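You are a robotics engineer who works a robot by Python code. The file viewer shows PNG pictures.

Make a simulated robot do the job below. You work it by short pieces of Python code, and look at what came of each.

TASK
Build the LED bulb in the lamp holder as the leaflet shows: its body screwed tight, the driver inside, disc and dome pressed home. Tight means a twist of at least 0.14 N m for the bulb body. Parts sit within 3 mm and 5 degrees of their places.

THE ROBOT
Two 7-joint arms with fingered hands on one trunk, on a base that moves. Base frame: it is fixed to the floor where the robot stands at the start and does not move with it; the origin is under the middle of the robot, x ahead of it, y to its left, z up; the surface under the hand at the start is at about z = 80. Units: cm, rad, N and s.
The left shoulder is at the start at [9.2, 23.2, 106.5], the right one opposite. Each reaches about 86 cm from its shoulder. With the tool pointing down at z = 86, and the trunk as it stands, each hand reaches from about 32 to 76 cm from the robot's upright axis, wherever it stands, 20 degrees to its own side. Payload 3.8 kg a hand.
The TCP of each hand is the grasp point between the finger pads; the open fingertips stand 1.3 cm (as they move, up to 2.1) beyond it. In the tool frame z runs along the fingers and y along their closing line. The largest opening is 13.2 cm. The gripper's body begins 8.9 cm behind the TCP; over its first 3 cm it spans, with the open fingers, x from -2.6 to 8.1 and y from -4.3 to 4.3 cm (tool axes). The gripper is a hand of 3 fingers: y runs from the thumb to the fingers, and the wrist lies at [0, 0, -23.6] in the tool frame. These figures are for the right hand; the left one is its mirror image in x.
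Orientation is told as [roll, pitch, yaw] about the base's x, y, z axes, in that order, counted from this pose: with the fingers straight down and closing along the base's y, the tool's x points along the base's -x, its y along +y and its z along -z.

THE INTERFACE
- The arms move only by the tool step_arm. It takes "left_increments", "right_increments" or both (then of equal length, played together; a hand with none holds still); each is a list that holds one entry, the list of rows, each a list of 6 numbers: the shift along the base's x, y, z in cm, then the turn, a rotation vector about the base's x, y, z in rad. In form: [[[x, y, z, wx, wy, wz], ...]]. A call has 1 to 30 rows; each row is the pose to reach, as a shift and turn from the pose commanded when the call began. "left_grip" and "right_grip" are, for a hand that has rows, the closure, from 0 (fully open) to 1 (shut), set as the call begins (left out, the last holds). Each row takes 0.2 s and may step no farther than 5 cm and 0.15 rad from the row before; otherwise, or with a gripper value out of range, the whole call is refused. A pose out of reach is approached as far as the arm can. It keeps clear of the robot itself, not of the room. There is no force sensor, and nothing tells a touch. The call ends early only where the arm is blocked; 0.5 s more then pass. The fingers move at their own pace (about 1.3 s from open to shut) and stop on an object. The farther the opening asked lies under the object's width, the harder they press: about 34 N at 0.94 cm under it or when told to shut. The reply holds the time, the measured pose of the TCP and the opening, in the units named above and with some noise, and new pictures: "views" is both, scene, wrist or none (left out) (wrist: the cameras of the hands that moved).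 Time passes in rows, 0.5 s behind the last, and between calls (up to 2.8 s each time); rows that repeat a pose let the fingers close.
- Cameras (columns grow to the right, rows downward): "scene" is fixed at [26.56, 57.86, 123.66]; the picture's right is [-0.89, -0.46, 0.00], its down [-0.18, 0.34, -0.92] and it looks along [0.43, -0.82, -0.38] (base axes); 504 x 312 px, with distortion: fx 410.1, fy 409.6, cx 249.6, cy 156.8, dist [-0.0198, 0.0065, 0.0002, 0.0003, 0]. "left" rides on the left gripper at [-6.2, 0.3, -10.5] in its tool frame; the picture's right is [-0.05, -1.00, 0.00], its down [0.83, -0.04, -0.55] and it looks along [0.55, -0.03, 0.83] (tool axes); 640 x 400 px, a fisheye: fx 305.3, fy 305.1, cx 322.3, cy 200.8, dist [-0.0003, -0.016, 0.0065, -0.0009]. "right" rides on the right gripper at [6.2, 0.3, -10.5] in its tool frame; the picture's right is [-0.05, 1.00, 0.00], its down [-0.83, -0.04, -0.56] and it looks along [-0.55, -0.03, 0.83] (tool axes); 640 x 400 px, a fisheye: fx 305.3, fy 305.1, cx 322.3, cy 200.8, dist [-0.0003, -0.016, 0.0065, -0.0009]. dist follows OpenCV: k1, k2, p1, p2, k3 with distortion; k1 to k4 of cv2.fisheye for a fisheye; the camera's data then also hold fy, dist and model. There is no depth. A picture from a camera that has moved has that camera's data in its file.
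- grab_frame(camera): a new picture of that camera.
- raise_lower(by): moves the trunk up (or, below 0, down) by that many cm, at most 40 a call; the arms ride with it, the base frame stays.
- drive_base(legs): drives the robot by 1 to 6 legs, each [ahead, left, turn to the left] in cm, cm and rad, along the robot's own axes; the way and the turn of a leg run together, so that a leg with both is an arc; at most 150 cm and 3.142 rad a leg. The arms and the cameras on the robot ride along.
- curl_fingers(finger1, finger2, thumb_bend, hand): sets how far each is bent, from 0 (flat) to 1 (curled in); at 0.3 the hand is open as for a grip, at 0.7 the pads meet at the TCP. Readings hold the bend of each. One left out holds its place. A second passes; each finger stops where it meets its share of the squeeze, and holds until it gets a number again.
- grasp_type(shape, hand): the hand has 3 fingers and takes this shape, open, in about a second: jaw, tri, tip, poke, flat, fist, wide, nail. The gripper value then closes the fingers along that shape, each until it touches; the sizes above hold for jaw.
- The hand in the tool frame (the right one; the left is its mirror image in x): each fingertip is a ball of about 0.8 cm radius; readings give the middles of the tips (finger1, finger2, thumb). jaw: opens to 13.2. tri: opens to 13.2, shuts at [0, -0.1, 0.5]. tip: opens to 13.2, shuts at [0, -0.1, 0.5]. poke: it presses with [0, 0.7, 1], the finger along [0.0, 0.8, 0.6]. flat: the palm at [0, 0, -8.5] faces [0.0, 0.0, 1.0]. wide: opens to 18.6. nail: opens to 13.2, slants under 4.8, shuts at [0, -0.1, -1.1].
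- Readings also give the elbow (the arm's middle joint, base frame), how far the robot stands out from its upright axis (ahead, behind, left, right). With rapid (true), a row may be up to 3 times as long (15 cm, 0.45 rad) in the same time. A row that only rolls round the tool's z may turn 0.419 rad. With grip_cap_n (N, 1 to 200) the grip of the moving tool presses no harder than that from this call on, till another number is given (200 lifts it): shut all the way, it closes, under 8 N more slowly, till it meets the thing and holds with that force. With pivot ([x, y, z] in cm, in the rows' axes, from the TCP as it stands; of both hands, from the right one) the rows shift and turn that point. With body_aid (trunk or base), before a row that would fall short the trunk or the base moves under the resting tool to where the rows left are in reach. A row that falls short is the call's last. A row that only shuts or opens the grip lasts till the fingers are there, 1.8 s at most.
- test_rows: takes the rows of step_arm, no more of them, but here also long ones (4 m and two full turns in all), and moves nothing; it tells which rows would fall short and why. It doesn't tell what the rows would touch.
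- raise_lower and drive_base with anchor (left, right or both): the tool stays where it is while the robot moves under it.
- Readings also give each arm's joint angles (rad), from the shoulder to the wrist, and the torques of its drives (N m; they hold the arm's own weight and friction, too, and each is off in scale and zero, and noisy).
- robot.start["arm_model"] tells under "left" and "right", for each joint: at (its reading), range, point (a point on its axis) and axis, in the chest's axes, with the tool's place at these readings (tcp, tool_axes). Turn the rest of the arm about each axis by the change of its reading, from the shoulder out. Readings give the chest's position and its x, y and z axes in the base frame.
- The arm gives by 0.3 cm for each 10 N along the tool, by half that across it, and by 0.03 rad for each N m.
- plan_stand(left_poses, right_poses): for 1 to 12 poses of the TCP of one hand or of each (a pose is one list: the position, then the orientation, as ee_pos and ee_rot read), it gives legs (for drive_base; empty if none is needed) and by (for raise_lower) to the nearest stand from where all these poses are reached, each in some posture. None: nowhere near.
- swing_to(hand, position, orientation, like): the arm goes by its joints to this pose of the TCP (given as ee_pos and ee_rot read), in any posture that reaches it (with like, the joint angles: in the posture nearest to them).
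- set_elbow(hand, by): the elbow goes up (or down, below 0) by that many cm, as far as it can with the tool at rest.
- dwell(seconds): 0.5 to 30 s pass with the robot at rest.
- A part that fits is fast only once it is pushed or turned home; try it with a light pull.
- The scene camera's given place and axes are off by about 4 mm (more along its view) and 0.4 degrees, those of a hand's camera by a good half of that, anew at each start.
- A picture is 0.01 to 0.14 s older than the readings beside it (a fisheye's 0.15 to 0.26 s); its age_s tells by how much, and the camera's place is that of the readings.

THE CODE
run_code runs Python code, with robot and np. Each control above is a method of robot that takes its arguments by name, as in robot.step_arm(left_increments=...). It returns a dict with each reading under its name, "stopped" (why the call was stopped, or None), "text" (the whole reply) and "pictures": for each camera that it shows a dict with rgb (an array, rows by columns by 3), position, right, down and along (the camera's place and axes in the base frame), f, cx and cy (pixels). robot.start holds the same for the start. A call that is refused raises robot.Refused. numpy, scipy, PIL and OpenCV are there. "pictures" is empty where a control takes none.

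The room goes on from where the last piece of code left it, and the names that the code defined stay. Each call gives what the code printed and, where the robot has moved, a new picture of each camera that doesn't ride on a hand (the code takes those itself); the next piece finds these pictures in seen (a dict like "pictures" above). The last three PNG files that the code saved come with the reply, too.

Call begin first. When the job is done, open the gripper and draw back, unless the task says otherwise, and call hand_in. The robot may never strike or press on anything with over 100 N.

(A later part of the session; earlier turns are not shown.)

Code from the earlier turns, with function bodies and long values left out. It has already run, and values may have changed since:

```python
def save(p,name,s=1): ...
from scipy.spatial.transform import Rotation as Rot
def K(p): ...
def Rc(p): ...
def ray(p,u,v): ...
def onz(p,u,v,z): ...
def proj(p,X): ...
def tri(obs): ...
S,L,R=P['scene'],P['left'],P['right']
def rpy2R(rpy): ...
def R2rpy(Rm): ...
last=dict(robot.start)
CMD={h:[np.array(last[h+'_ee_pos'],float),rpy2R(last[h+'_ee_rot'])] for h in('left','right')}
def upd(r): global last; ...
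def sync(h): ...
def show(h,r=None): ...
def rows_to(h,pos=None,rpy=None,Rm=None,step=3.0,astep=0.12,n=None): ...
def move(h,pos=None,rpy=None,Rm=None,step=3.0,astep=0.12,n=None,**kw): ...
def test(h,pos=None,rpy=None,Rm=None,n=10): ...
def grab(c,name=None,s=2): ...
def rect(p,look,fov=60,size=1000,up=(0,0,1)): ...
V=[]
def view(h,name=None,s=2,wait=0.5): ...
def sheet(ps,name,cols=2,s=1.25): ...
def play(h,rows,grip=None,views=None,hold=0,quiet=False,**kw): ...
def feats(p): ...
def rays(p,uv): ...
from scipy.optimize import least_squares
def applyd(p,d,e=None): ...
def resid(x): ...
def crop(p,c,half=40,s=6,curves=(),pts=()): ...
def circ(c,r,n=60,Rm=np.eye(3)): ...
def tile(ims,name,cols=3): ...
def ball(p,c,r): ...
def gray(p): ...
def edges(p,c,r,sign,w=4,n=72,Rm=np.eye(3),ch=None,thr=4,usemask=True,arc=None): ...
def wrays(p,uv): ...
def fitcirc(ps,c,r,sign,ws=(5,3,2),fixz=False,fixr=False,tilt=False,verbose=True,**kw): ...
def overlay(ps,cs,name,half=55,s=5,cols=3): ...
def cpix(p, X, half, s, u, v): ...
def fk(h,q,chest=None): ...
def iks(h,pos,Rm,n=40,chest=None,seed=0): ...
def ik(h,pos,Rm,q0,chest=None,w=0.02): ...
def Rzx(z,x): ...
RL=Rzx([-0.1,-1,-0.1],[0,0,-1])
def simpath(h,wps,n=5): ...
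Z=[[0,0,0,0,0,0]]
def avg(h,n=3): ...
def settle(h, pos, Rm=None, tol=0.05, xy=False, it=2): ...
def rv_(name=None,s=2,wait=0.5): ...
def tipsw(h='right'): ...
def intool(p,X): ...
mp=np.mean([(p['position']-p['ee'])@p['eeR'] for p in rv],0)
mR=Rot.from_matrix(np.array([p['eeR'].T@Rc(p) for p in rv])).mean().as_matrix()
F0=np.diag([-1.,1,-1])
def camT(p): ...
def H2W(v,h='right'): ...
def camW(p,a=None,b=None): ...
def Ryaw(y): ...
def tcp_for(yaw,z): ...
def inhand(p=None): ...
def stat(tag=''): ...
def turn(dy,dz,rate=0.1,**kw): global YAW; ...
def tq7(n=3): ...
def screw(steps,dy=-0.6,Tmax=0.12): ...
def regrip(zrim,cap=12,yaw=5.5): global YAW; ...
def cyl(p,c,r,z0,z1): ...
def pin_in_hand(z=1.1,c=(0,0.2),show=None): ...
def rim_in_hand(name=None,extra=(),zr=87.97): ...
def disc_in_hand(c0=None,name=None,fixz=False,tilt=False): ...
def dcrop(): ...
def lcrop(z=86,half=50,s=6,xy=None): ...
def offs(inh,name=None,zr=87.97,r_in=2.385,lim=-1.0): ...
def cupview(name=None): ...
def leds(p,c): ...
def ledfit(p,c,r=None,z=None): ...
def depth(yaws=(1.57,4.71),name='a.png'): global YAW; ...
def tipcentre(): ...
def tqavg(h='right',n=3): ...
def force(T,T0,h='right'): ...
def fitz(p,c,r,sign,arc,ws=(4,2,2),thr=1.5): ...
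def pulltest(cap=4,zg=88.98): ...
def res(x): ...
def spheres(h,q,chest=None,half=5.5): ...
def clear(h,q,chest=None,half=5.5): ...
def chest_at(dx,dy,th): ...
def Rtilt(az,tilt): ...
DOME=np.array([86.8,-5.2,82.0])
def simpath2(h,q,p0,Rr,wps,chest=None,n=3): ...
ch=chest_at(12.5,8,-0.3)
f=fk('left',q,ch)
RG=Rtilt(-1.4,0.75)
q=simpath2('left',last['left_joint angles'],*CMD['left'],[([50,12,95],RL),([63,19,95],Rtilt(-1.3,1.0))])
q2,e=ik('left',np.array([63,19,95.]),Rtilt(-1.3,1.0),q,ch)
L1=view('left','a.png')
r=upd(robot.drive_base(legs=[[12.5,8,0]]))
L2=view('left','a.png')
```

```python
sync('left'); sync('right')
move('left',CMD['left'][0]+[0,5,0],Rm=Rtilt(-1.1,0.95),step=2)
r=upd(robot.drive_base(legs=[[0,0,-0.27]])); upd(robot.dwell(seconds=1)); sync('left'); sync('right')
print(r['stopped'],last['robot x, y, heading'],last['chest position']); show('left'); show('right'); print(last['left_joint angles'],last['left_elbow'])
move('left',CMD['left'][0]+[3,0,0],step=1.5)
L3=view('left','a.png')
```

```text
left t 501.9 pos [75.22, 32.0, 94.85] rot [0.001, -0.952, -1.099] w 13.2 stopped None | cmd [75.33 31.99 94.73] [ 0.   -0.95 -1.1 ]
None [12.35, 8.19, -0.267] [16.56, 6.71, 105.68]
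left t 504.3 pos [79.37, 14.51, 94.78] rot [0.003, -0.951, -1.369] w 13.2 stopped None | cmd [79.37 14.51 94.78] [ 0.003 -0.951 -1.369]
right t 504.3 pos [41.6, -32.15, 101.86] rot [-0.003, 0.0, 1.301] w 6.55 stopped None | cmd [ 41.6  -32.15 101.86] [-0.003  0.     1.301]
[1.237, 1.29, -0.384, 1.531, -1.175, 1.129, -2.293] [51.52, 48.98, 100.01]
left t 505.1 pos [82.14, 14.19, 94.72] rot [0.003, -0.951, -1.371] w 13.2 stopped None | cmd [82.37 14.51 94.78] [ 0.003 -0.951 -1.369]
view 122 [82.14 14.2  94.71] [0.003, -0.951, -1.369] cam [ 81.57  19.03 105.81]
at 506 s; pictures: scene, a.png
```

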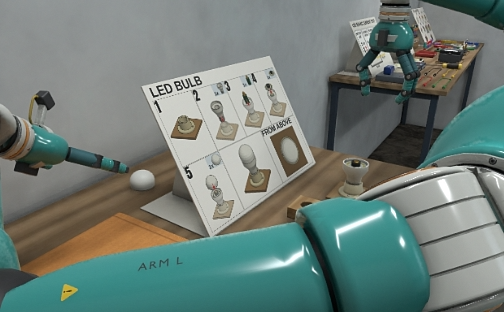

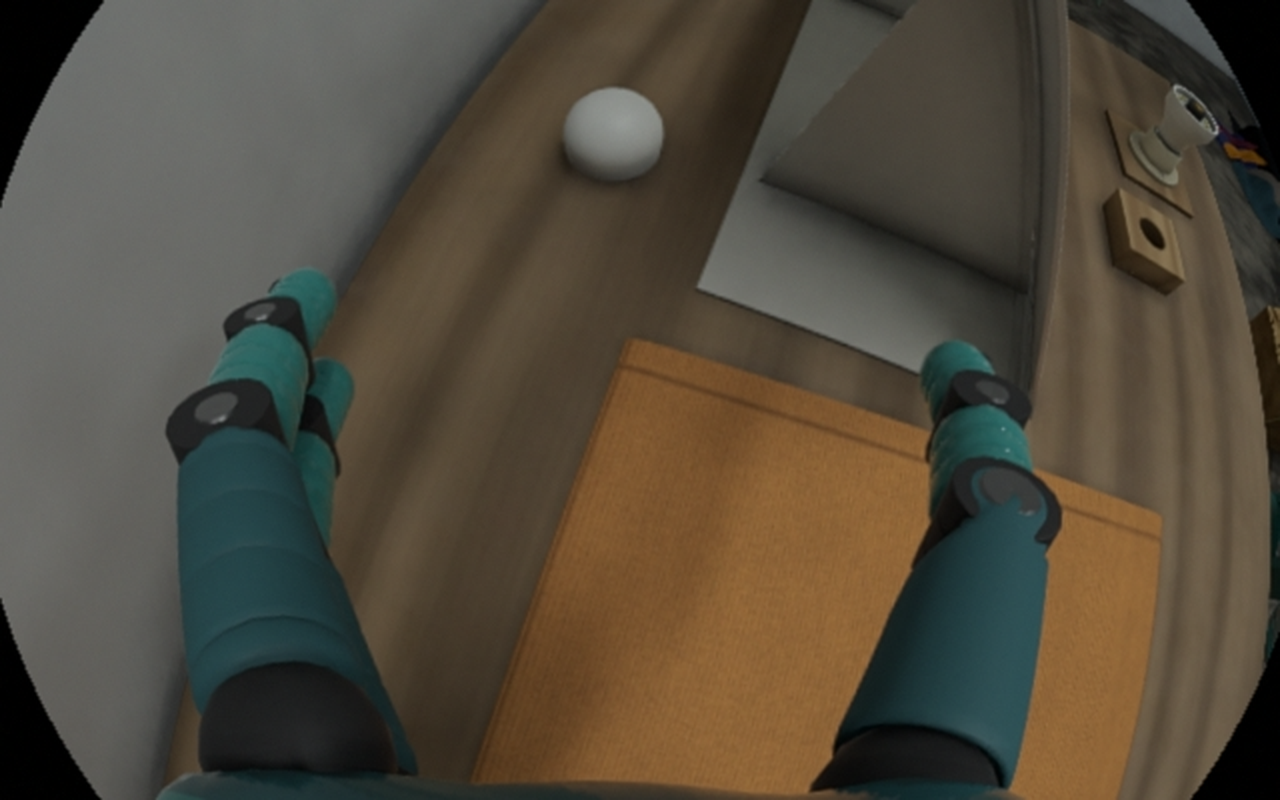

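```python
print('dome centre',tri([(L1,400/2,68/2),(L2,600/2,28/2),(L3,613/2,134/2)]))
print('wall foot on table',[onz(L3,u/2,v/2,80.1).round(1) for u,v in [(550,0),(420,170),(340,300)]])
RG=Rtilt(-1.35,0.75)
q=simpath2('left',last['left_joint angles'],*CMD['left'],[([85.5,8,92],RG),([86.5,0.5,87.5],RG),([87.5,-5.5,82],RG)],n=2)
move('left',[85.5,8,92],Rm=RG,step=2,grip=0.33); print(last['left_joint angles'],last['left_elbow'],clear('left',last['left_joint angles']))
L4=view('left')
move('left',[86.3,0.5,88],Rm=RG,step=2); print(last['left_joint angles'],last['left_elbow'],clear('left',last['left_joint angles']))
L5=view('left'); sheet([L4,L5],'a.png',1,1.8)
```

```text
dome centre (array([88.1 , -5.26, 81.46]), array([0.04, 0.06, 0.02]))
wall foot on table [array([ 97.3, -20.7,  80.1]), array([98.8, -1.6, 80.1]), array([99.6,  7.6, 80.1])]
[83.9 11.3 93.4] [ 1.55  1.21 -0.74  1.29 -1.17  1.14 -2.34] 0.0 el [ 55.  44. 103.] [9.2, 'finger', 14.6, 25.8]
[85.5  8.  92. ] [ 1.75  1.13 -0.98  1.17 -1.17  1.12 -2.31] 0.0 el [ 57.  40. 105.] [7.9, 'finger', 14.0, 26.7]
[86.   4.3 89.7] [ 1.78  1.05 -1.07  1.11 -1.17  1.05 -2.31] 0.0 el [ 58.  37. 105.] [7.8, 'finger', 11.8, 27.3]
[86.5  0.5 87.5] [ 1.8   0.94 -1.12  1.02 -1.18  1.   -2.32] 0.0 el [ 59.  34. 104.] [8.4, 'hand', 9.5, 27.9]
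[87.  -2.5 84.7] [ 1.8   0.83 -1.13  0.91 -1.19  0.97 -2.35] 0.0 el [ 59.  31. 103.] [7.7, 'fore', 6.8, 28.1]
[87.5 -5.5 82. ] [ 1.8   0.7  -1.13  0.75 -1.19  0.95 -2.41] 0.0 el [ 59.  27. 101.] [6.1, 'fore', 4.0, 28.1]
left t 507.0 pos [85.36, 7.96, 92.05] rot [-0.002, -0.752, -1.345] w 8.7 stopped None | cmd [85.5  8.  92. ] [ 0.   -0.75 -1.35]
[1.606, 1.031, -0.646, 1.171, -1.421, 1.278, -2.25] [57.64, 39.11, 101.43] (np.float64(7.6), 'finger', np.float64(14.1), np.float64(27.4))
view 123 [85.36  7.95 92.04] [-0.002, -0.75, -1.348] cam [ 85.18  10.51 103.98]
left t 509.0 pos [86.37, 0.43, 88.06] rot [-0.002, -0.75, -1.348] w 8.7 stopped None | cmd [86.3  0.5 88. ] [ 0.   -0.75 -1.35]
[1.66, 0.841, -0.721, 1.026, -1.508, 1.185, -2.251] [58.95, 33.08, 99.73] (np.float64(8.0), 'hand', np.float64(10.1), np.float64(28.1))
view 124 [86.37  0.44 88.05] [-0.002, -0.75, -1.348] cam [86.11  2.94 99.77]
at 509 s; pictures: scene, a.png
```

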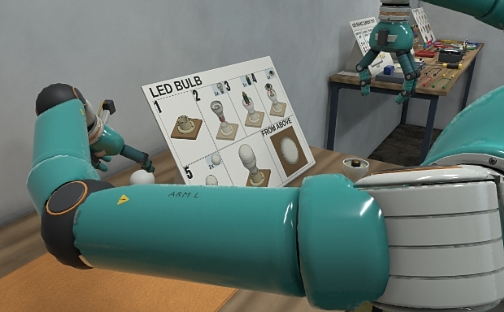

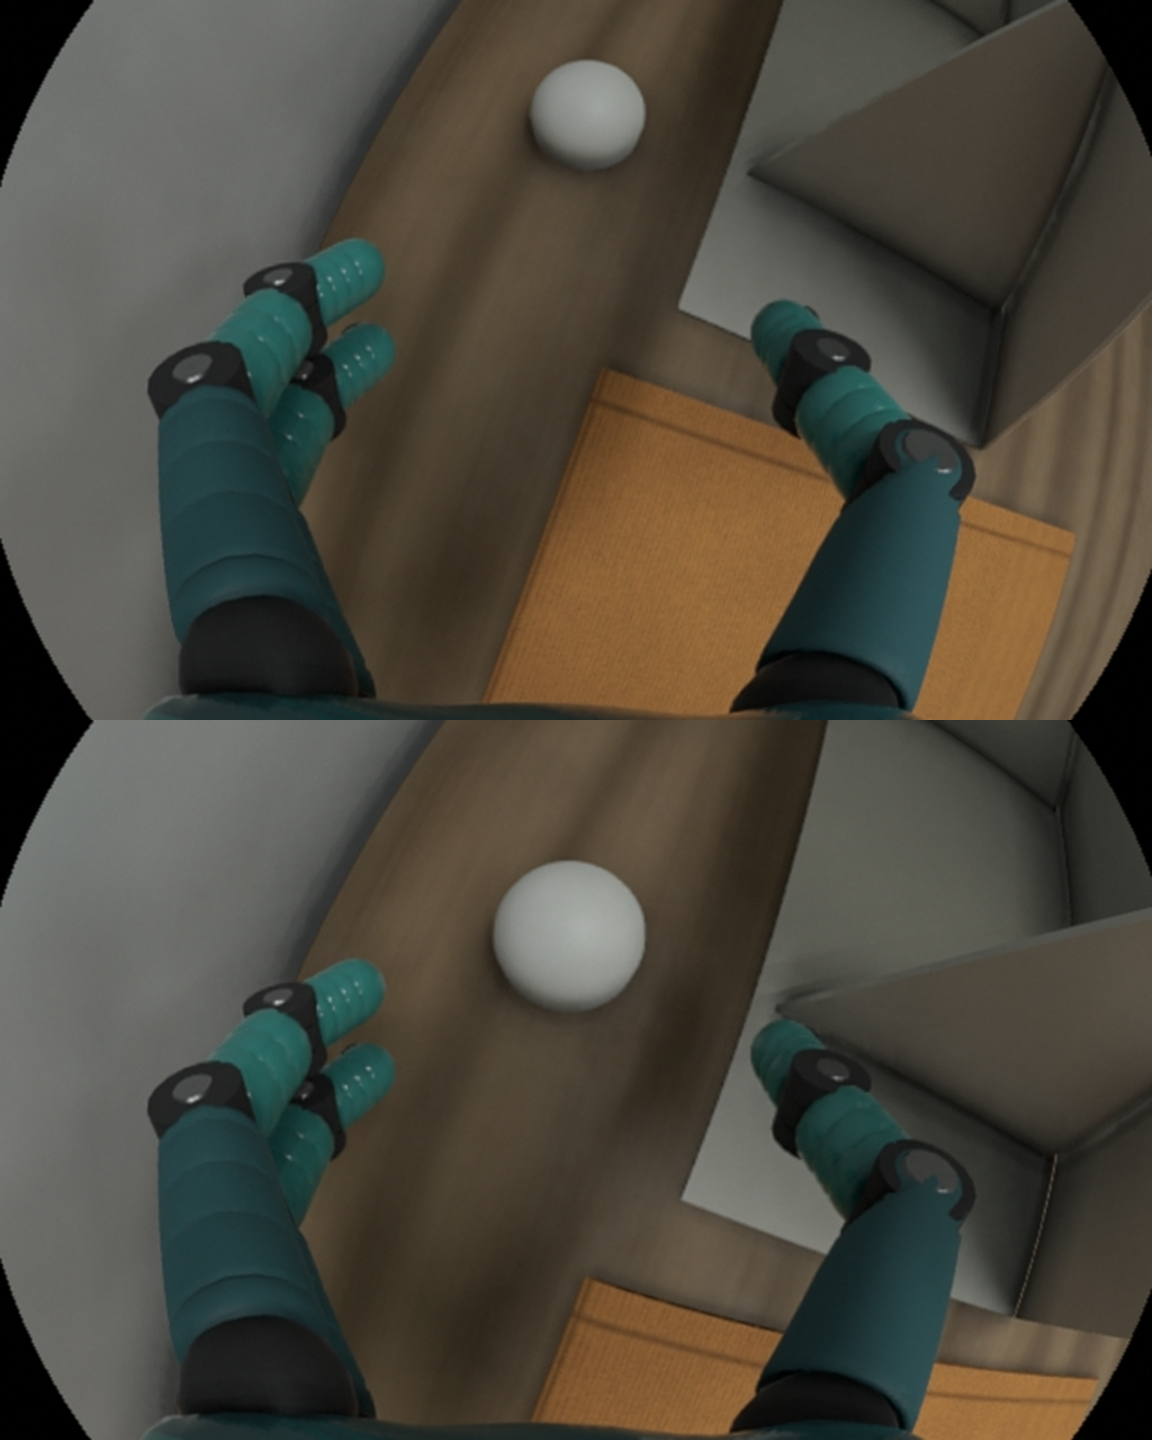

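```python
DL=np.array([0.06,0.08,-0.27,0.002,0.003,0.007])
lv=[p for p in V if p['hand']=='left']
MX=np.diag([-1.,1,1]); mpL=MX@mp; mRL=MX@mR@np.diag([-1.,1,1])
print(np.mean([(p['position']-p['ee'])@p['eeR'] for p in lv],0),mpL, np.abs(np.mean([p['eeR'].T@Rc(p) for p in lv],0)-mRL).max())
def camL(p):
    q=dict(p); q['position']=p['ee']+p['eeR']@mpL; q['right'],q['down'],q['along']=(p['eeR']@mRL).T
    return applyd(q,DL)
def sil(p,c,r):
    v=np.array(c)-p['position']; d=np.linalg.norm(v); z=v/d; x=np.cross(z,[0,0,1.]); x/=np.linalg.norm(x)
    return np.array(c)-z*r*r/d, r*np.sqrt(1-r*r/d/d), np.array([x,np.cross(z,x),z]).T
def fitsph(ps,c,r,ws=(10,4,2),fixr=False,fixz=False,upper=-0.1,usemask=True,verbose=True):
    x=np.r_[c,r].astype(float); free=[0,1]+([] if fixz else [2])+([] if fixr else [3])
    for w in ws:
        E=[]
        for p in ps:
            cc,rr_,Rm=sil(p,x[:3],x[3]); e=edges(p,cc,rr_,-1,w,Rm=Rm,arc=lambda X:X[2]>x[2]+upper,usemask=usemask,ch=[0,0.3,0.7]); E.append((p,wrays(p,e)))
        def res(y):
            z=x.copy(); z[free]=y
            return np.concatenate([np.linalg.norm(np.cross(z[:3]-p['position'],D),axis=1)-z[3] for p,D in E])
        s=least_squares(res,x[free],loss='cauchy',f_scale=0.04); x[free]=s.x
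    if verbose: print('sphere',x.round(3),len(s.fun),np.median(np.abs(s.fun)).round(3))
    return x
Ls=[camL(p) for p in (L1,L2,L3,L4,L5)]
sp=fitsph(Ls,[88.1,-5.26,81.5],2.7)
for p in Ls[2:]: fitsph([p],sp[:3],sp[3],fixr=True)
def ovs(p,sp,half=60,s=4,extra=()):
    cc,rr_,Rm=sil(p,sp[:3],sp[3]); return crop(p,proj(p,sp[:3])[0],half,s,[proj(p,circ(cc,rr_,60,Rm))]+list(extra))
tile([ovs(p,sp,50,5,[proj(p,circ([sp[0],sp[1],80.1],2.4))]) for p in Ls]+[crop(S,(142,181),25,10)],'a.png',3)
```

```text
[ -6.225   0.363 -10.377] [ -6.245   0.306 -10.536] 0.0005182252523772898
sphere [87.845 -5.234 81.621  2.764] 179 0.043
sphere [87.759 -5.108 81.753  2.764] 39 0.02
sphere [87.822 -5.064 81.693  2.764] 41 0.011
sphere [87.869 -5.13  81.768  2.764] 45 0.007
at 509 s; pictures: a.png
```

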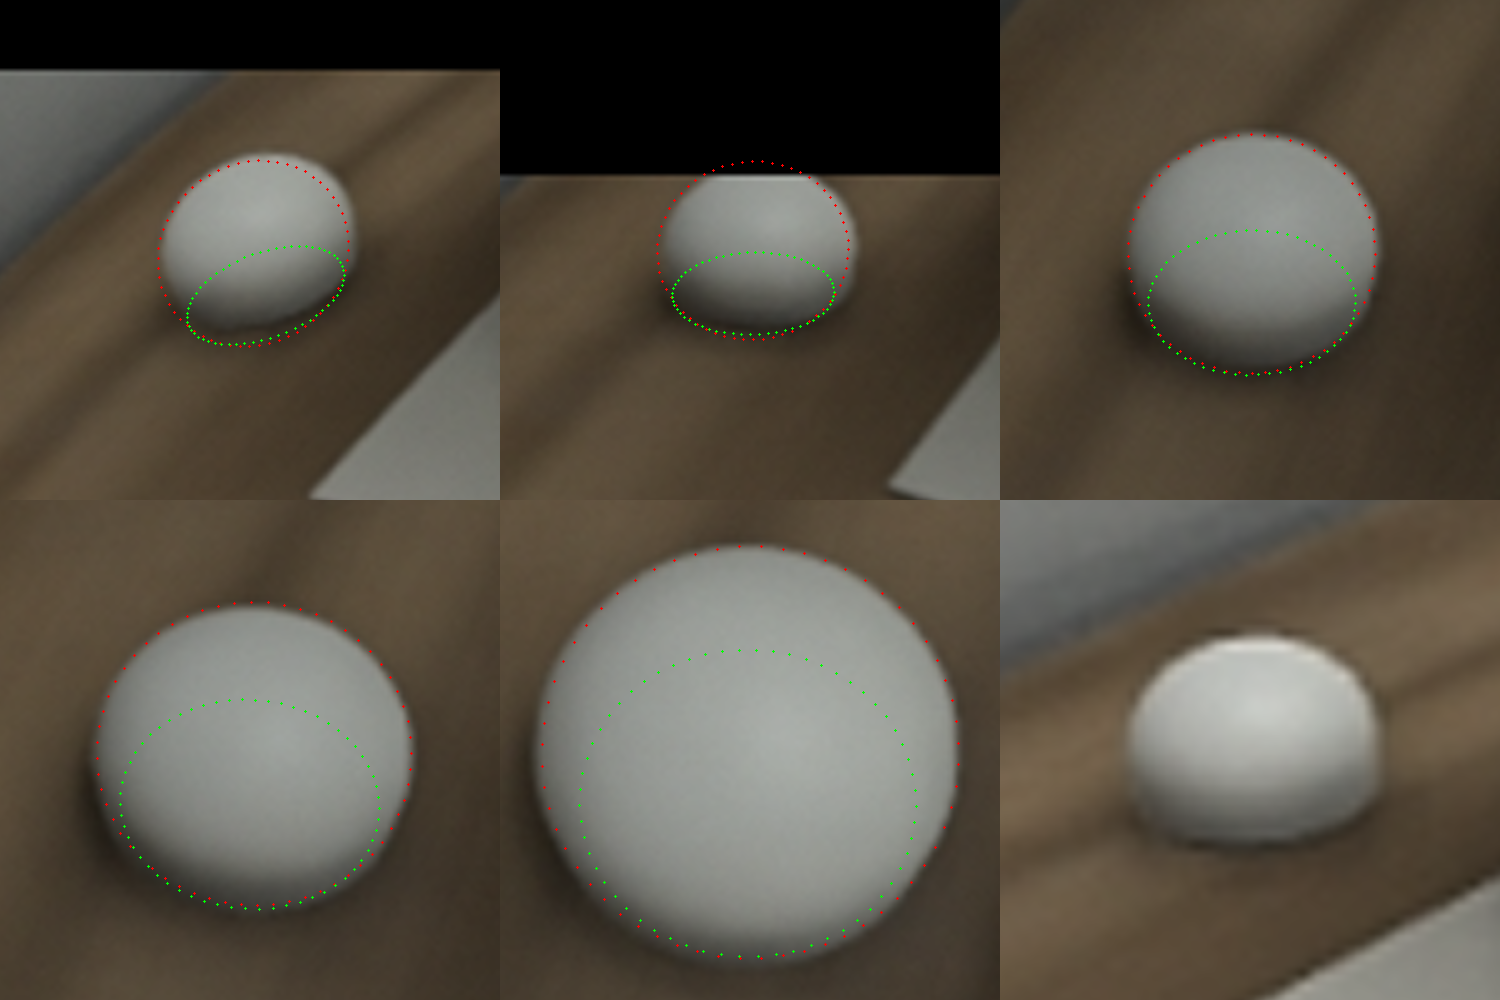

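```python
C=np.array([87.85,-5.15,81.7])
def dome_tcp(C): return C+[0,0,0.45]-0.1*RG[:,1]-0.47*RG[:,2]
move('left',dome_tcp(C)-2.5*RG[:,2]+[0,0,0.5],Rm=RG,step=1.2); print(last['left_joint angles'],last['left_elbow'],clear('left',last['left_joint angles']))
p=camL(view('left')); s1=fitsph([p],C,2.76,fixr=True,upper=-0.3); s2=fitsph([p],C,2.76,fixz=True,upper=-0.3)
print('in tool',intool(p,s1[:3]))
tile([ovs(p,s1,130,3,[ball(p,t,.8) for t in tipsw('left')])],'a.png',1)
```

```text
left t 510.8 pos [87.23, -3.29, 84.87] rot [-0.002, -0.75, -1.348] w 8.7 stopped None | cmd [87.31 -3.2  84.82] [ 0.   -0.75 -1.35]
[1.689, 0.717, -0.752, 0.871, -1.532, 1.129, -2.313] [59.15, 29.2, 99.26] (np.float64(7.1), 'fore', np.float64(6.9), np.float64(28.1))
view 125 [87.22 -3.27 84.89] [-0.002, -0.75, -1.348] cam [87.01 -0.7  96.69]
sphere [87.935 -5.184 81.723  2.76 ] 63 0.01
sphere [87.937 -5.191 81.7    2.764] 63 0.01
in tool [0.678 0.282 3.697]
at 511 s; pictures: scene, a.png
```

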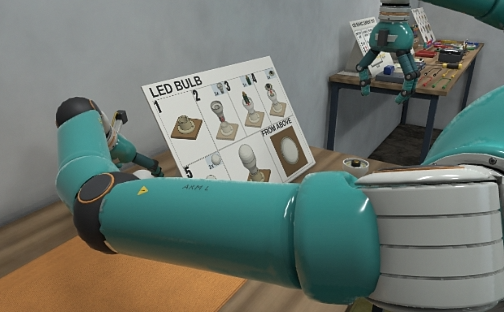

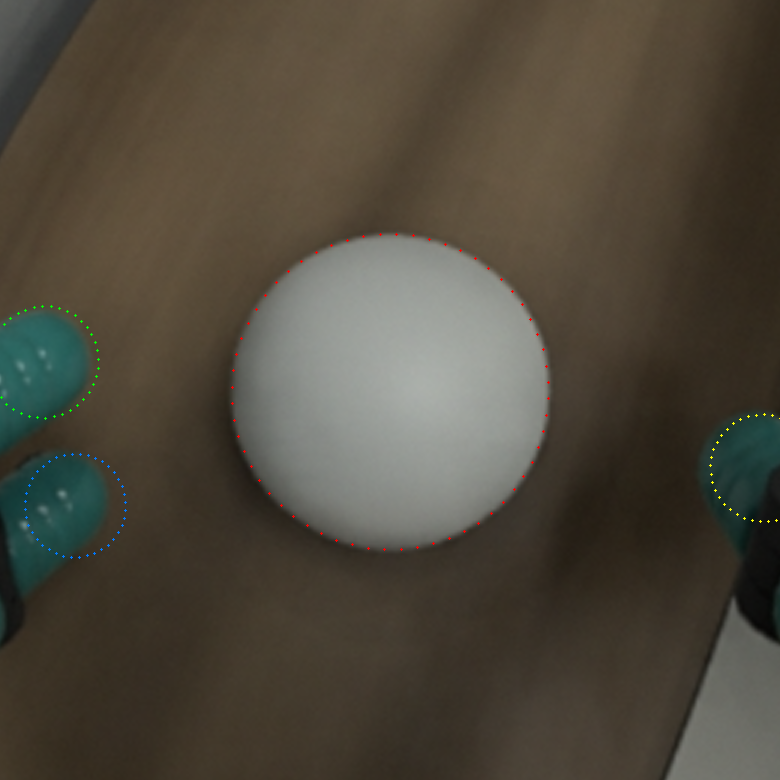

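```python
want=np.array([0.3,0.22,0.72])
d=p['eeR']@(intool(p,s1[:3])-want); print(d, CMD['left'][0]+d)
move('left',CMD['left'][0]+d,step=0.7); print(clear('left',last['left_joint angles']),tipsw('left').round(2))
p=camL(view('left')); s1=fitsph([p],s1[:3],2.76,fixr=True,upper=-0.5,ws=(6,3,2)); print('in tool',intool(p,s1[:3]))
play('left',Z,grip=0.5,hold=3,grip_cap_n=7)
p=camL(view('left')); s1=fitsph([p],s1[:3],2.76,fixr=True,upper=-0.5,ws=(4,2)); print('in tool',intool(p,s1[:3]),tipsw('left').round(2))
tile([ovs(p,s1,130,3,[ball(p,t,.8) for t in tipsw('left')])],'a.png',1)
```

```text
[ 0.442 -1.697 -2.436] [87.751 -4.894 82.387]
left t 512.7 pos [87.67, -5.0, 82.55] rot [-0.002, -0.75, -1.348] w 8.7 stopped None | cmd [87.75 -4.89 82.39] [ 0.   -0.75 -1.35]
(np.float64(6.3), 'fore', np.float64(4.6), np.float64(28.1)) [[93.06 -5.08 82.93]
 [92.52 -3.38 81.31]
 [82.56 -6.42 82.27]]
view 126 [87.66 -4.97 82.54] [-0.002, -0.75, -1.348] cam [87.51 -2.46 94.23]
sphere [87.913 -5.158 81.751  2.76 ] 72 0.008
in tool [0.363 0.207 0.74 ]
left t 515.0 pos [87.67, -4.96, 82.55] rot [-0.002, -0.75, -1.348] w 6.58 stopped None | cmd [87.75 -4.89 82.39] [ 0.   -0.75 -1.35]
view 127 [87.67 -4.96 82.55] [-0.002, -0.75, -1.348] cam [87.51 -2.45 94.24]
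sphere [87.917 -5.161 81.75   2.76 ] 72 0.008
in tool [0.362 0.198 0.756] [[91.93 -5.24 83.01]
 [91.54 -3.58 81.39]
 [83.63 -6.15 82.21]]
at 516 s; pictures: scene, a.png
```

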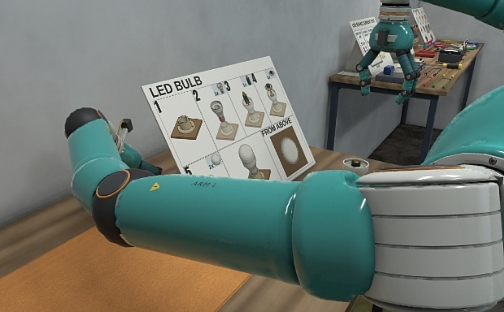

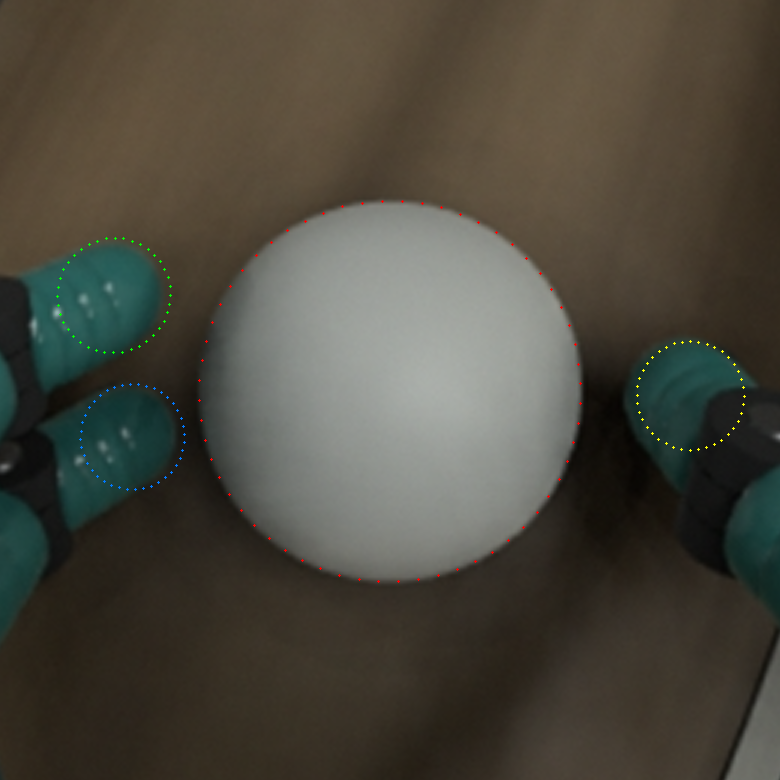

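```python
move('left',CMD['left'][0]+[0.02,-0.08,-0.15],quiet=True)
play('left',Z,grip=1.0,hold=9,grip_cap_n=7); print(last['left_fingertips'])
p=camL(view('left')); s1=fitsph([p],s1[:3],2.76,fixr=True,upper=-0.5,ws=(4,2)); D0=intool(p,s1[:3]); print('in tool',D0)
im0=ovs(p,s1,130,3)
move('left',CMD['left'][0]+[0,0,1.0],n=4); upd(robot.dwell(seconds=2))
p=camL(view('left')); s1=fitsph([p],p['ee']+p['eeR']@D0,2.76,fixr=True,upper=-0.5,ws=(6,3,2)); print('in tool',intool(p,s1[:3]),last['left_fingertips'])
tile([im0,ovs(p,s1,130,3)],'a.png',2)
```

```text
left t 518.8 pos [87.7, -5.1, 82.31] rot [-0.002, -0.75, -1.348] w 4.68 stopped None | cmd [87.77 -4.97 82.24] [ 0.   -0.75 -1.35]
[[-1.17, 2.99, 0.5], [1.16, 3.33, 0.47], [-0.05, -3.39, 0.4]]
view 128 [87.7  -5.1  82.31] [-0.002, -0.75, -1.348] cam [87.57 -2.56 94.27]
sphere [87.921 -5.181 81.642  2.76 ] 66 0.007
in tool [0.362 0.199 0.576]
left t 520.4 pos [87.62, -5.19, 83.24] rot [-0.002, -0.75, -1.348] w 4.68 stopped None | cmd [87.77 -4.97 83.24] [ 0.   -0.75 -1.35]
view 129 [87.63 -5.19 83.25] [-0.002, -0.75, -1.348] cam [87.51 -2.56 95.15]
sphere [87.851 -5.269 82.587  2.76 ] 66 0.008
in tool [0.359 0.199 0.571] [[-1.17, 2.99, 0.5], [1.16, 3.33, 0.47], [-0.05, -3.39, 0.4]]
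at 523 s; pictures: scene, a.png
```

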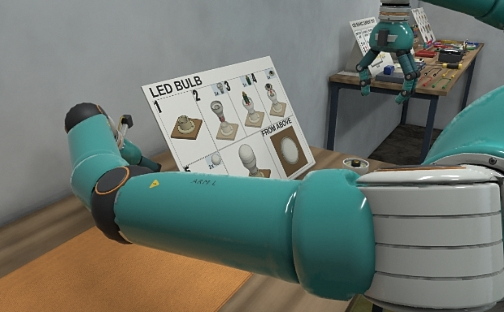

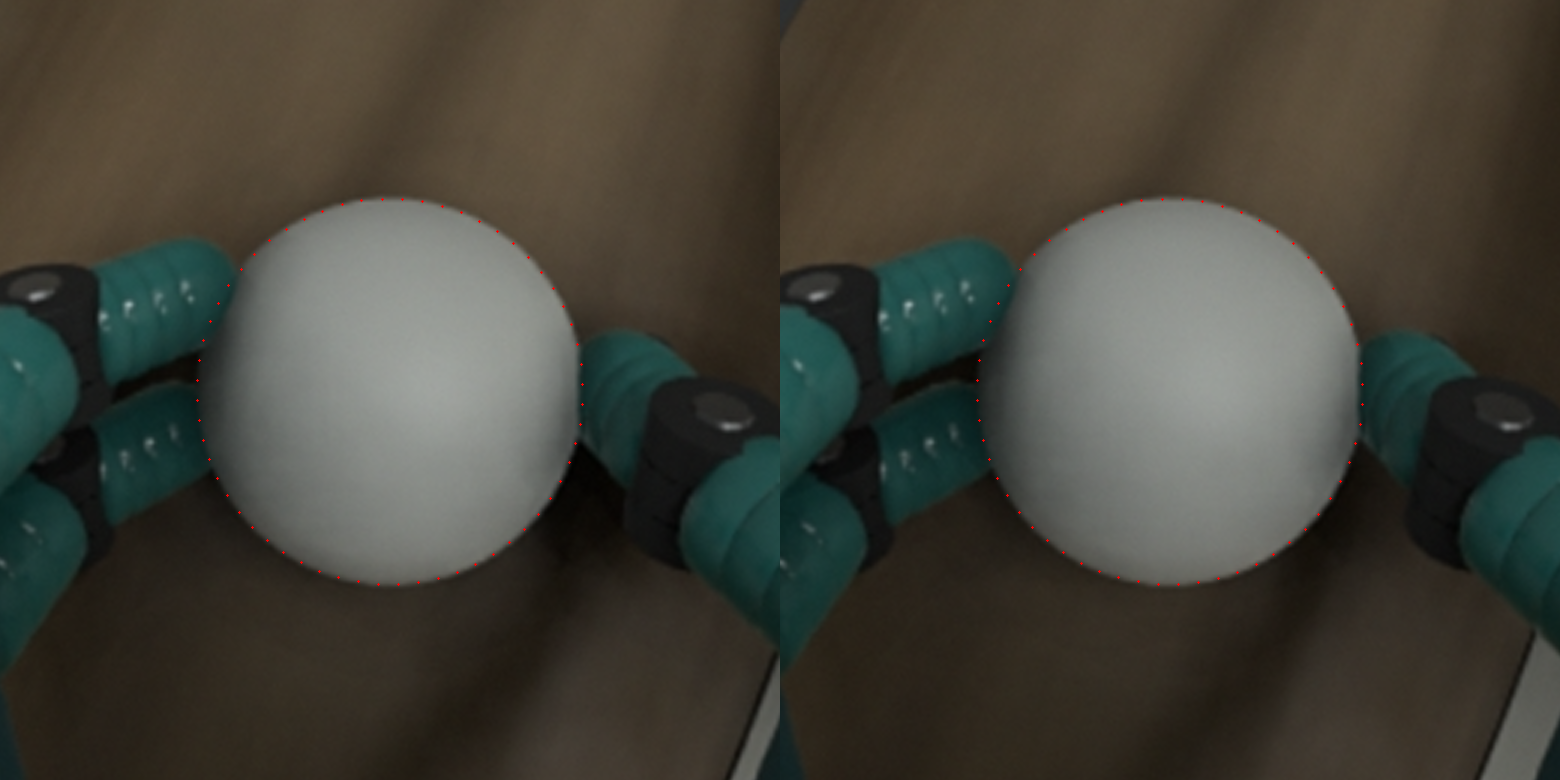

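```python
def domeL():
    p=camL(view('left')); s=fitsph([p],p['ee']+p['eeR']@D0,2.76,fixr=True,upper=-0.5,ws=(6,3,2),verbose=False); print('dome in tool',intool(p,s[:3]),last['left_gripper_width']); return p,s
move('left',[86.5,0.5,88],step=1.5)
move('left',[85.5,8,91],step=2)
move('left',[81,15,92],step=2); print(clear('left',last['left_joint angles']),last['left_elbow']); domeL()
r=upd(robot.drive_base(legs=[[0,0,0.267]])); upd(robot.dwell(seconds=0.5)); print(r['stopped'],last['robot x, y, heading'])
x,y,th=last['robot x, y, heading']; d=Rot.from_euler('z',-th).apply([-0.14-x,-0.36-y,0])
r=upd(robot.drive_base(legs=[[float(d[0]),float(d[1]),0]])); upd(robot.dwell(seconds=1)); sync('left'); sync('right')
print(r['stopped'],last['robot x, y, heading']); show('left'); show('right'); print(last['left_joint angles'],last['left_elbow'])
p,s=domeL(); save(p,'a.png',1.5)
```

```text
left t 524.3 pos [86.35, 0.52, 87.99] rot [0.0, -0.75, -1.345] w 4.68 stopped None | cmd [86.5  0.5 88. ] [ 0.   -0.75 -1.35]
left t 525.6 pos [85.31, 7.67, 91.11] rot [0.001, -0.752, -1.345] w 4.68 stopped None | cmd [85.5  8.  91. ] [ 0.   -0.75 -1.35]
left t 527.1 pos [80.75, 14.69, 91.96] rot [0.001, -0.751, -1.346] w 4.68 stopped None | cmd [81. 15. 92.] [ 0.   -0.75 -1.35]
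(np.float64(10.8), 'finger', np.float64(14.0), np.float64(25.2)) [53.4, 46.87, 101.3]
view 130 [80.77 14.7  91.94] [-0.001, -0.751, -1.346] cam [ 80.65  17.33 103.89]
dome in tool [0.351 0.15  0.585] 4.68
None [12.31, 8.28, 0.002]
None [-0.04, -0.97, -0.001]
left t 532.0 pos [64.47, 23.79, 91.89] rot [-0.001, -0.749, -1.082] w 4.66 stopped None | cmd [64.47 23.79 91.89] [-0.001 -0.749 -1.082]
right t 532.0 pos [39.14, -31.97, 101.89] rot [-0.002, -0.002, 1.569] w 6.55 stopped None | cmd [ 39.14 -31.97 101.89] [-0.002 -0.002  1.569]
[1.398, 1.258, -0.548, 1.443, -1.307, 1.243, -2.225] [29.63, 47.37, 101.72]
view 131 [64.47 23.8  91.89] [-0.001, -0.749, -1.082] cam [ 63.69  26.19 103.84]
dome in tool [0.359 0.149 0.609] 4.66
at 533 s; pictures: scene, a.png
```

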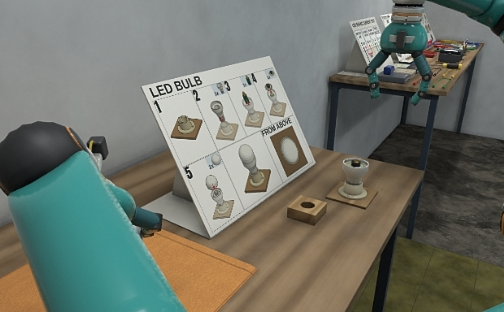

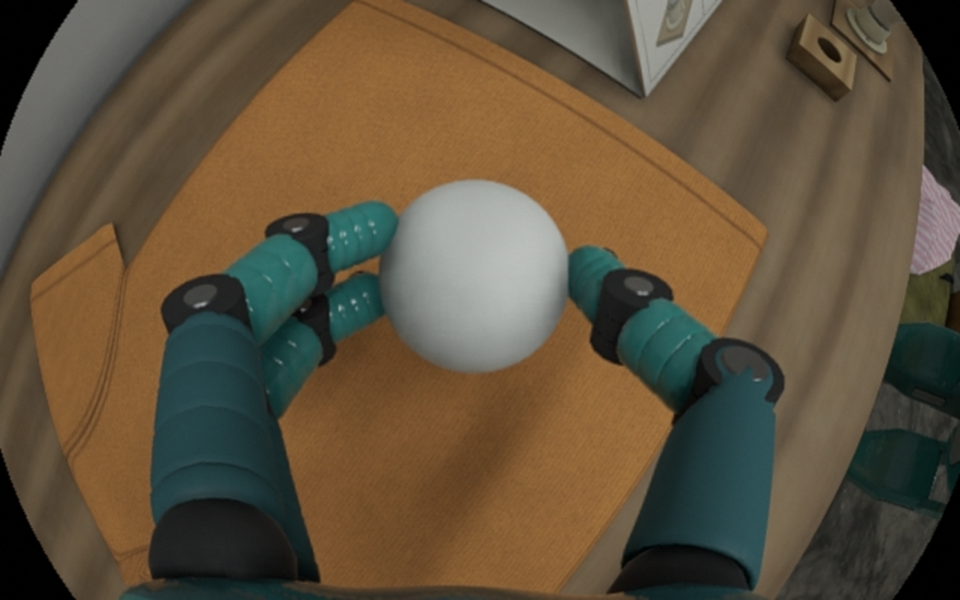

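```python
q=simpath2('left',last['left_joint angles'],*CMD['left'],[([50,8,91],RG),([48.5,-1,87],RG),([48.5,-1,82.3],RG)],n=2)
move('left',[50,8,91],Rm=RG,step=2)
move('left',[48.5,-1,86],Rm=RG,step=1.5); print(last['left_elbow'])
ps_=grab('scene'); pr=grab('right')
move('left',[48.5,-1,83.0],Rm=RG,step=0.7)
TL0=tqavg('left',3)
for k in range(7):
    move('left',CMD['left'][0]+[0,0,-0.15],n=2,quiet=True); Fo=force(tqavg('left',2),TL0,'left'); print(CMD['left'][0][2].round(2),last['left_ee_pos'],Fo.round(1))
    if Fo[2]<-2.0: break
p,s=domeL()
tile([crop(ps_,proj(ps_,[48.5,-1,86])[0],35,10),crop(pr,proj(pr,[48.5,-1,86])[0],50,7)],'a.png',2)
```

```text
[57.2 15.9 91.4] [ 1.44  1.36 -0.72  1.79 -1.24  1.07 -2.1 ] 0.0 el [ 28.  49. 104.] [13.5, 'finger', 13.5, 15.3]
[50.  8. 91.] [ 1.52  1.34 -0.82  2.04 -1.32  0.99 -1.92] 0.0 el [ 29.  48. 104.] [10.7, 'finger', 13.0, 15.4]
[49.3  3.5 89. ] [ 1.58  1.24 -0.93  2.07 -1.46  0.93 -1.77] 0.0 el [ 32.  46. 103.] [9.3, 'finger', 11.0, 17.8]
[48.5 -1.  87. ] [ 1.64  1.12 -1.04  2.08 -1.61  0.89 -1.62] 0.0 el [ 35.  43. 103.] [8.5, 'finger', 9.0, 20.7]
[48.5 -1.  84.7] [ 1.62  1.11 -1.09  2.07 -1.65  0.84 -1.62] 0.0 el [ 34.  43. 102.] [7.4, 'finger', 6.7, 21.2]
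[48.5 -1.  82.3] [ 1.59  1.1  -1.13  2.06 -1.69  0.79 -1.63] 0.0 el [ 34.  43. 101.] [6.5, 'finger', 4.3, 21.9]
left t 535.3 pos [49.97, 7.89, 91.13] rot [-0.003, -0.753, -1.347] w 4.62 stopped None | cmd [50.  8. 91.] [ 0.   -0.75 -1.35]
left t 537.2 pos [48.57, -1.09, 86.03] rot [-0.001, -0.753, -1.347] w 4.61 stopped None | cmd [48.5 -1.  86. ] [-0.   -0.75 -1.35]
[33.84, 41.49, 95.87]
left t 538.5 pos [48.63, -1.05, 82.89] rot [-0.001, -0.754, -1.346] w 4.59 stopped None | cmd [48.5 -1.  83. ] [-0.   -0.75 -1.35]
82.85 [48.68, -1.02, 82.95] [ 0.  -0.2 -0.1]
82.7 [48.56, -0.97, 82.81] [-0.  -0.4 -0.2]
82.55 [48.69, -1.13, 82.57] [ 0.  -0.2 -0.3]
82.4 [48.64, -1.07, 82.33] [-0.2  0.2 -0.3]
82.25 [48.65, -1.07, 82.33] [ 0.   0.1 -0.5]
82.1 [48.6, -1.11, 82.12] [-0.4  0.9 -3.6]
view 132 [48.6  -1.11 82.12] [-0.001, -0.754, -1.347] cam [48.48  1.63 94.17]
dome in tool [0.358 0.231 0.549] 4.68
at 551 s; pictures: scene, a.png
```

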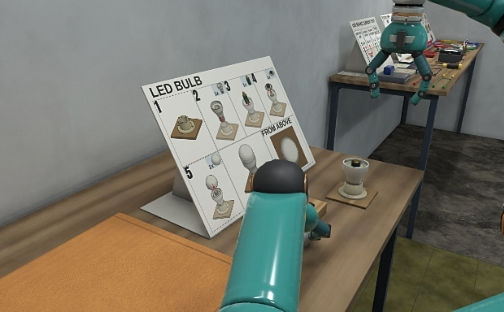

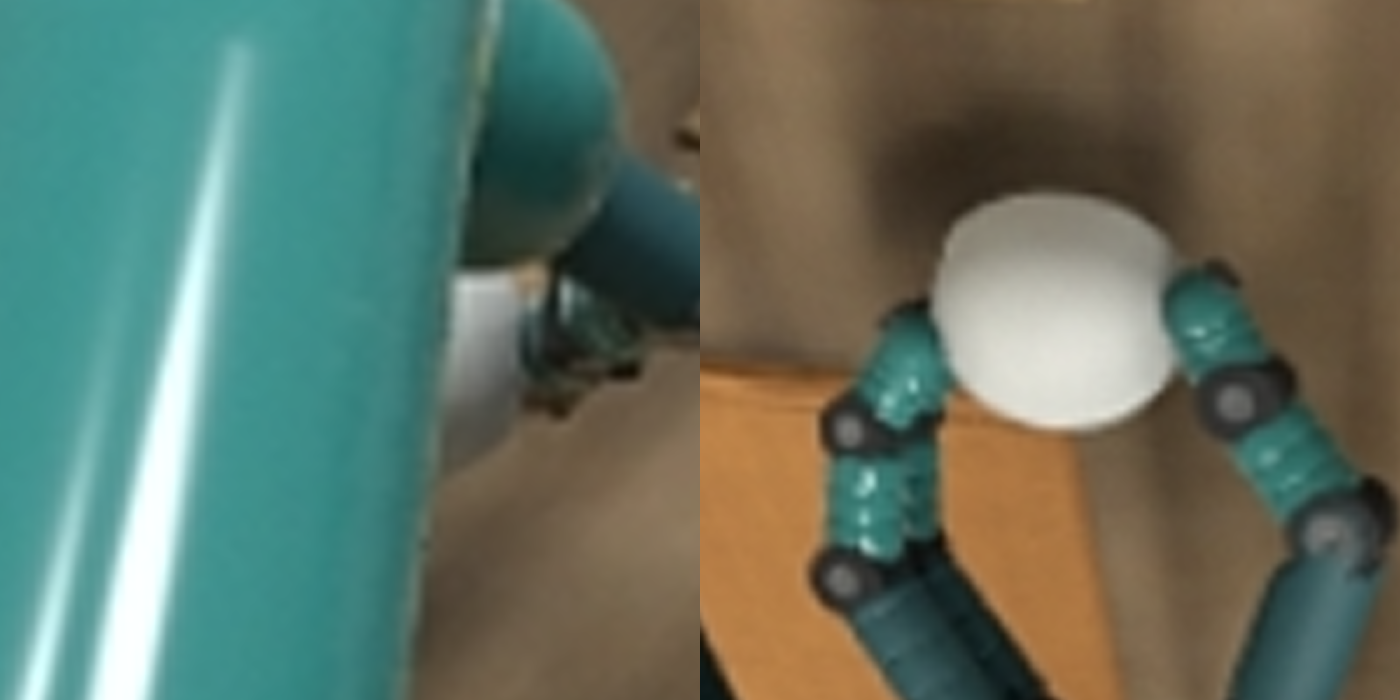

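```python
move('left',CMD['left'][0]+[0,0,0.1],quiet=True)
play('left',Z,grip=0.5,hold=3); play('left',Z,grip=0.3,hold=3)
move('left',CMD['left'][0]-5*RG[:,2]+[0,0,1],step=1.2)
move('left',[48,8,92],step=2,grip=0.0)
move('left',[47,14,91],Rm=RL,step=2); print(last['left_joint angles'],last['left_elbow'])
PLD=view('left','b.png',1.5)
move('right',[44,-22,100],Rm=Ryaw(1.57),step=2.5,grip=0.33)
move('right',[48.8,-1.6,96],step=2.5)
move('right',[48.8,-1.6,89],step=2)
a,b=avg('right',2); dA=camW(view('right',wait=0),a,b)
sd=fitsph([dA],[48.8,-1.6,81.7],2.76,upper=-0.3,fixr=True); sd2=fitsph([dA],[48.8,-1.6,81.7],2.76,upper=-0.3,fixz=True)
tile([ovs(dA,sd,70,5),crop(PLD,proj(PLD,[48.8,-1.6,82])[0],50,7)],'a.png',2)
```

```text
left t 552.7 pos [48.78, -1.03, 82.16] rot [-0.001, -0.754, -1.348] w 6.59 stopped None | cmd [48.5 -1.  82.2] [-0.   -0.75 -1.35]
left t 554.3 pos [48.78, -1.03, 82.16] rot [-0.001, -0.754, -1.348] w 8.98 stopped None | cmd [48.5 -1.  82.2] [-0.   -0.75 -1.35]
left t 555.7 pos [47.79, 2.41, 87.02] rot [0.001, -0.753, -1.348] w 8.98 stopped None | cmd [47.75  2.33 86.86] [-0.   -0.75 -1.35]
left t 556.9 pos [47.94, 8.04, 92.05] rot [-0.001, -0.753, -1.348] w 13.17 stopped None | cmd [48.  8. 92.] [-0.   -0.75 -1.35]
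left t 558.8 pos [47.07, 13.87, 91.05] rot [0.005, -1.471, -1.67] w 13.17 stopped None | cmd [47. 14. 91.] [ 0.    -1.472 -1.67 ]
[0.808, 1.007, -0.145, 1.717, -0.73, 1.269, -2.857] [21.62, 47.24, 87.67]
view 133 [47.18 13.81 90.97] [0.006, -1.471, -1.674] cam [48.44 23.6  98.14]
right t 560.7 pos [43.95, -21.97, 99.87] rot [0.0, 0.0, 1.569] w 8.57 stopped None | cmd [ 44. -22. 100.] [0.   0.   1.57]
right t 563.0 pos [48.76, -1.48, 96.05] rot [0.0, 0.0, 1.569] w 8.57 stopped None | cmd [48.8 -1.6 96. ] [0.   0.   1.57]
right t 564.3 pos [48.51, -1.51, 89.02] rot [-0.002, -0.002, 1.569] w 8.57 stopped None | cmd [48.8 -1.6 89. ] [0.   0.   1.57]
view 134 [48.53 -1.52 89.06] [-0.002, -0.002, 1.569] cam [48.23 -7.6  99.46]
sphere [48.773 -1.239 81.612  2.76 ] 53 0.012
sphere [48.771 -1.272 81.7    2.746] 53 0.012
at 565 s; pictures: scene, b.png, a.png
```

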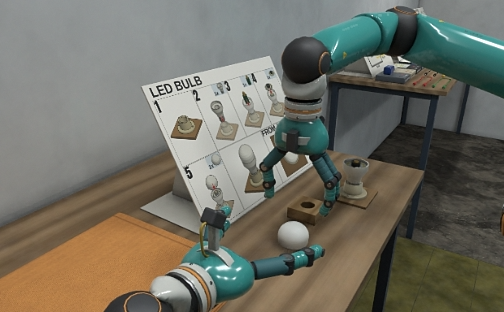

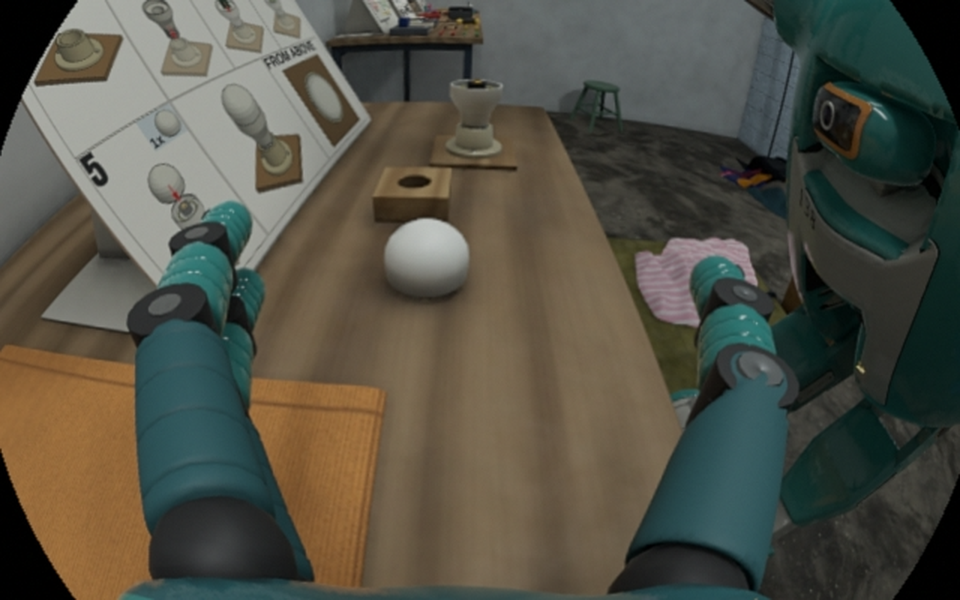

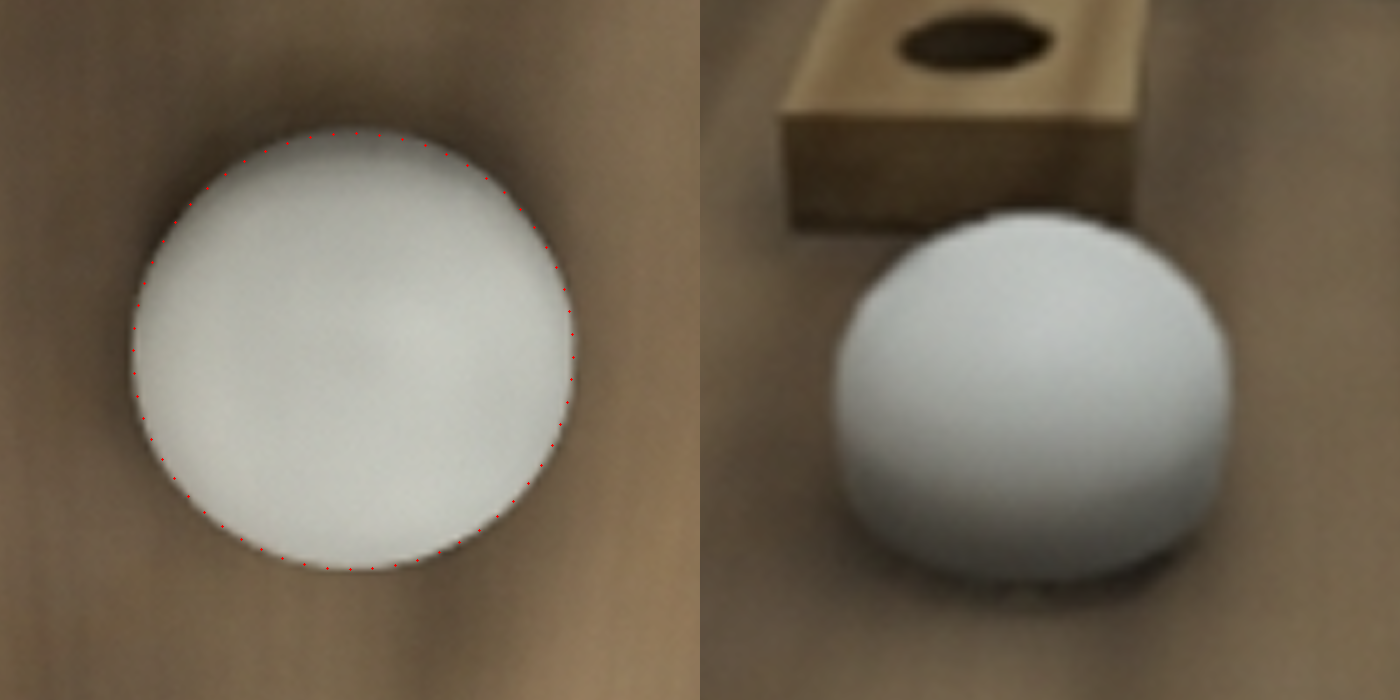

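```python
def dome_in_hand(c0,name=None,r=2.755,ws=(6,3,2)):
    t=camT(view('right')); s=fitsph([t],c0,r,upper=-0.3,fixr=True,usemask=False,ws=ws)
    if name: tile([ovs(t,s,120,4)],name,1)
    return s[:3]
move('right',[49.05,-1.3,84.5],step=1.5)
move('right',[49.0,-1.3,82.15],step=0.8)
c0=F0@((np.array([48.77,-1.25,81.65])-np.array(last['right_ee_pos']))@rpy2R(last['right_ee_rot']))
for k in range(3):
    s=dome_in_hand(c0); e=s-np.array([0,0.12,-0.45]); c0=np.array([0,0.12,-0.45])
    if np.abs(e[:2]).max()<0.06 and abs(e[2])<0.15: break
    move('right',CMD['right'][0]+H2W(e*0.8),quiet=True)
play('right',Z,grip=0.5,hold=3,grip_cap_n=7.5)
play('right',Z,grip=1.0,hold=8,grip_cap_n=7.5); print(last['right_fingertips'])
s=dome_in_hand(s)
move('right',CMD['right'][0]+[0,0,1],n=4)
s=dome_in_hand(s)
move('right',CMD['right'][0]+[0,0,11],step=1.5)
s=dome_in_hand(s,'a.png'); DOH=s.copy()
pl=view('left',wait=0); tile([crop(pl,proj(pl,CMD['right'][0])[0],60,8)],'b.png',1)
```

```text
right t 566.4 pos [48.79, -1.25, 84.35] rot [0.0, -0.002, 1.569] w 8.57 stopped None | cmd [49.05 -1.3  84.5 ] [0.   0.   1.57]
right t 567.4 pos [48.72, -1.14, 82.04] rot [-0.002, -0.002, 1.569] w 8.57 stopped None | cmd [49.   -1.3  82.15] [0.   0.   1.57]
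view 135 [48.73 -1.14 82.04] [-0.002, -0.002, 1.569] cam [48.44 -7.41 92.52]
sphere [-0.116 -0.025 -0.483  2.755] 51 0.012
view 136 [48.8  -1.28 82.02] [-0.002, -0.002, 1.569] cam [48.6  -7.56 92.53]
sphere [ 0.004  0.152 -0.491  2.755] 51 0.016
right t 570.6 pos [48.8, -1.28, 82.02] rot [-0.002, -0.002, 1.569] w 6.51 stopped None | cmd [49.12 -1.39 82.12] [0.   0.   1.57]
right t 573.4 pos [48.8, -1.28, 82.02] rot [-0.002, -0.002, 1.569] w 4.85 stopped None | cmd [49.12 -1.39 82.12] [0.   0.   1.57]
[[1.15, 3.22, 0.45], [-1.22, 3.15, 0.55], [-0.02, -3.23, 0.34]]
view 137 [48.8  -1.28 82.02] [-0.002, -0.002, 1.569] cam [48.6  -7.55 92.53]
sphere [ 0.074  0.116 -0.52   2.755] 48 0.014
right t 575.0 pos [49.06, -1.21, 83.18] rot [-0.002, -0.002, 1.569] w 4.85 stopped None | cmd [49.12 -1.39 83.12] [0.   0.   1.57]
view 138 [49.05 -1.21 83.16] [-0.002, -0.002, 1.569] cam [48.84 -7.7  93.57]
sphere [ 0.084  0.112 -0.535  2.755] 48 0.013
right t 577.5 pos [48.93, -1.4, 94.02] rot [-0.002, -0.002, 1.569] w 4.85 stopped None | cmd [49.12 -1.39 94.12] [0.   0.   1.57]
view 139 [48.94 -1.41 94.01] [-0.002, -0.002, 1.569] cam [ 48.67  -7.65 104.65]
sphere [ 0.097  0.112 -0.546  2.755] 50 0.018
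view 140 [47.2  13.83 90.98] [0.007, -1.473, -1.673] cam [48.46 23.62 98.15]
at 578 s; pictures: scene, a.png, b.png
```

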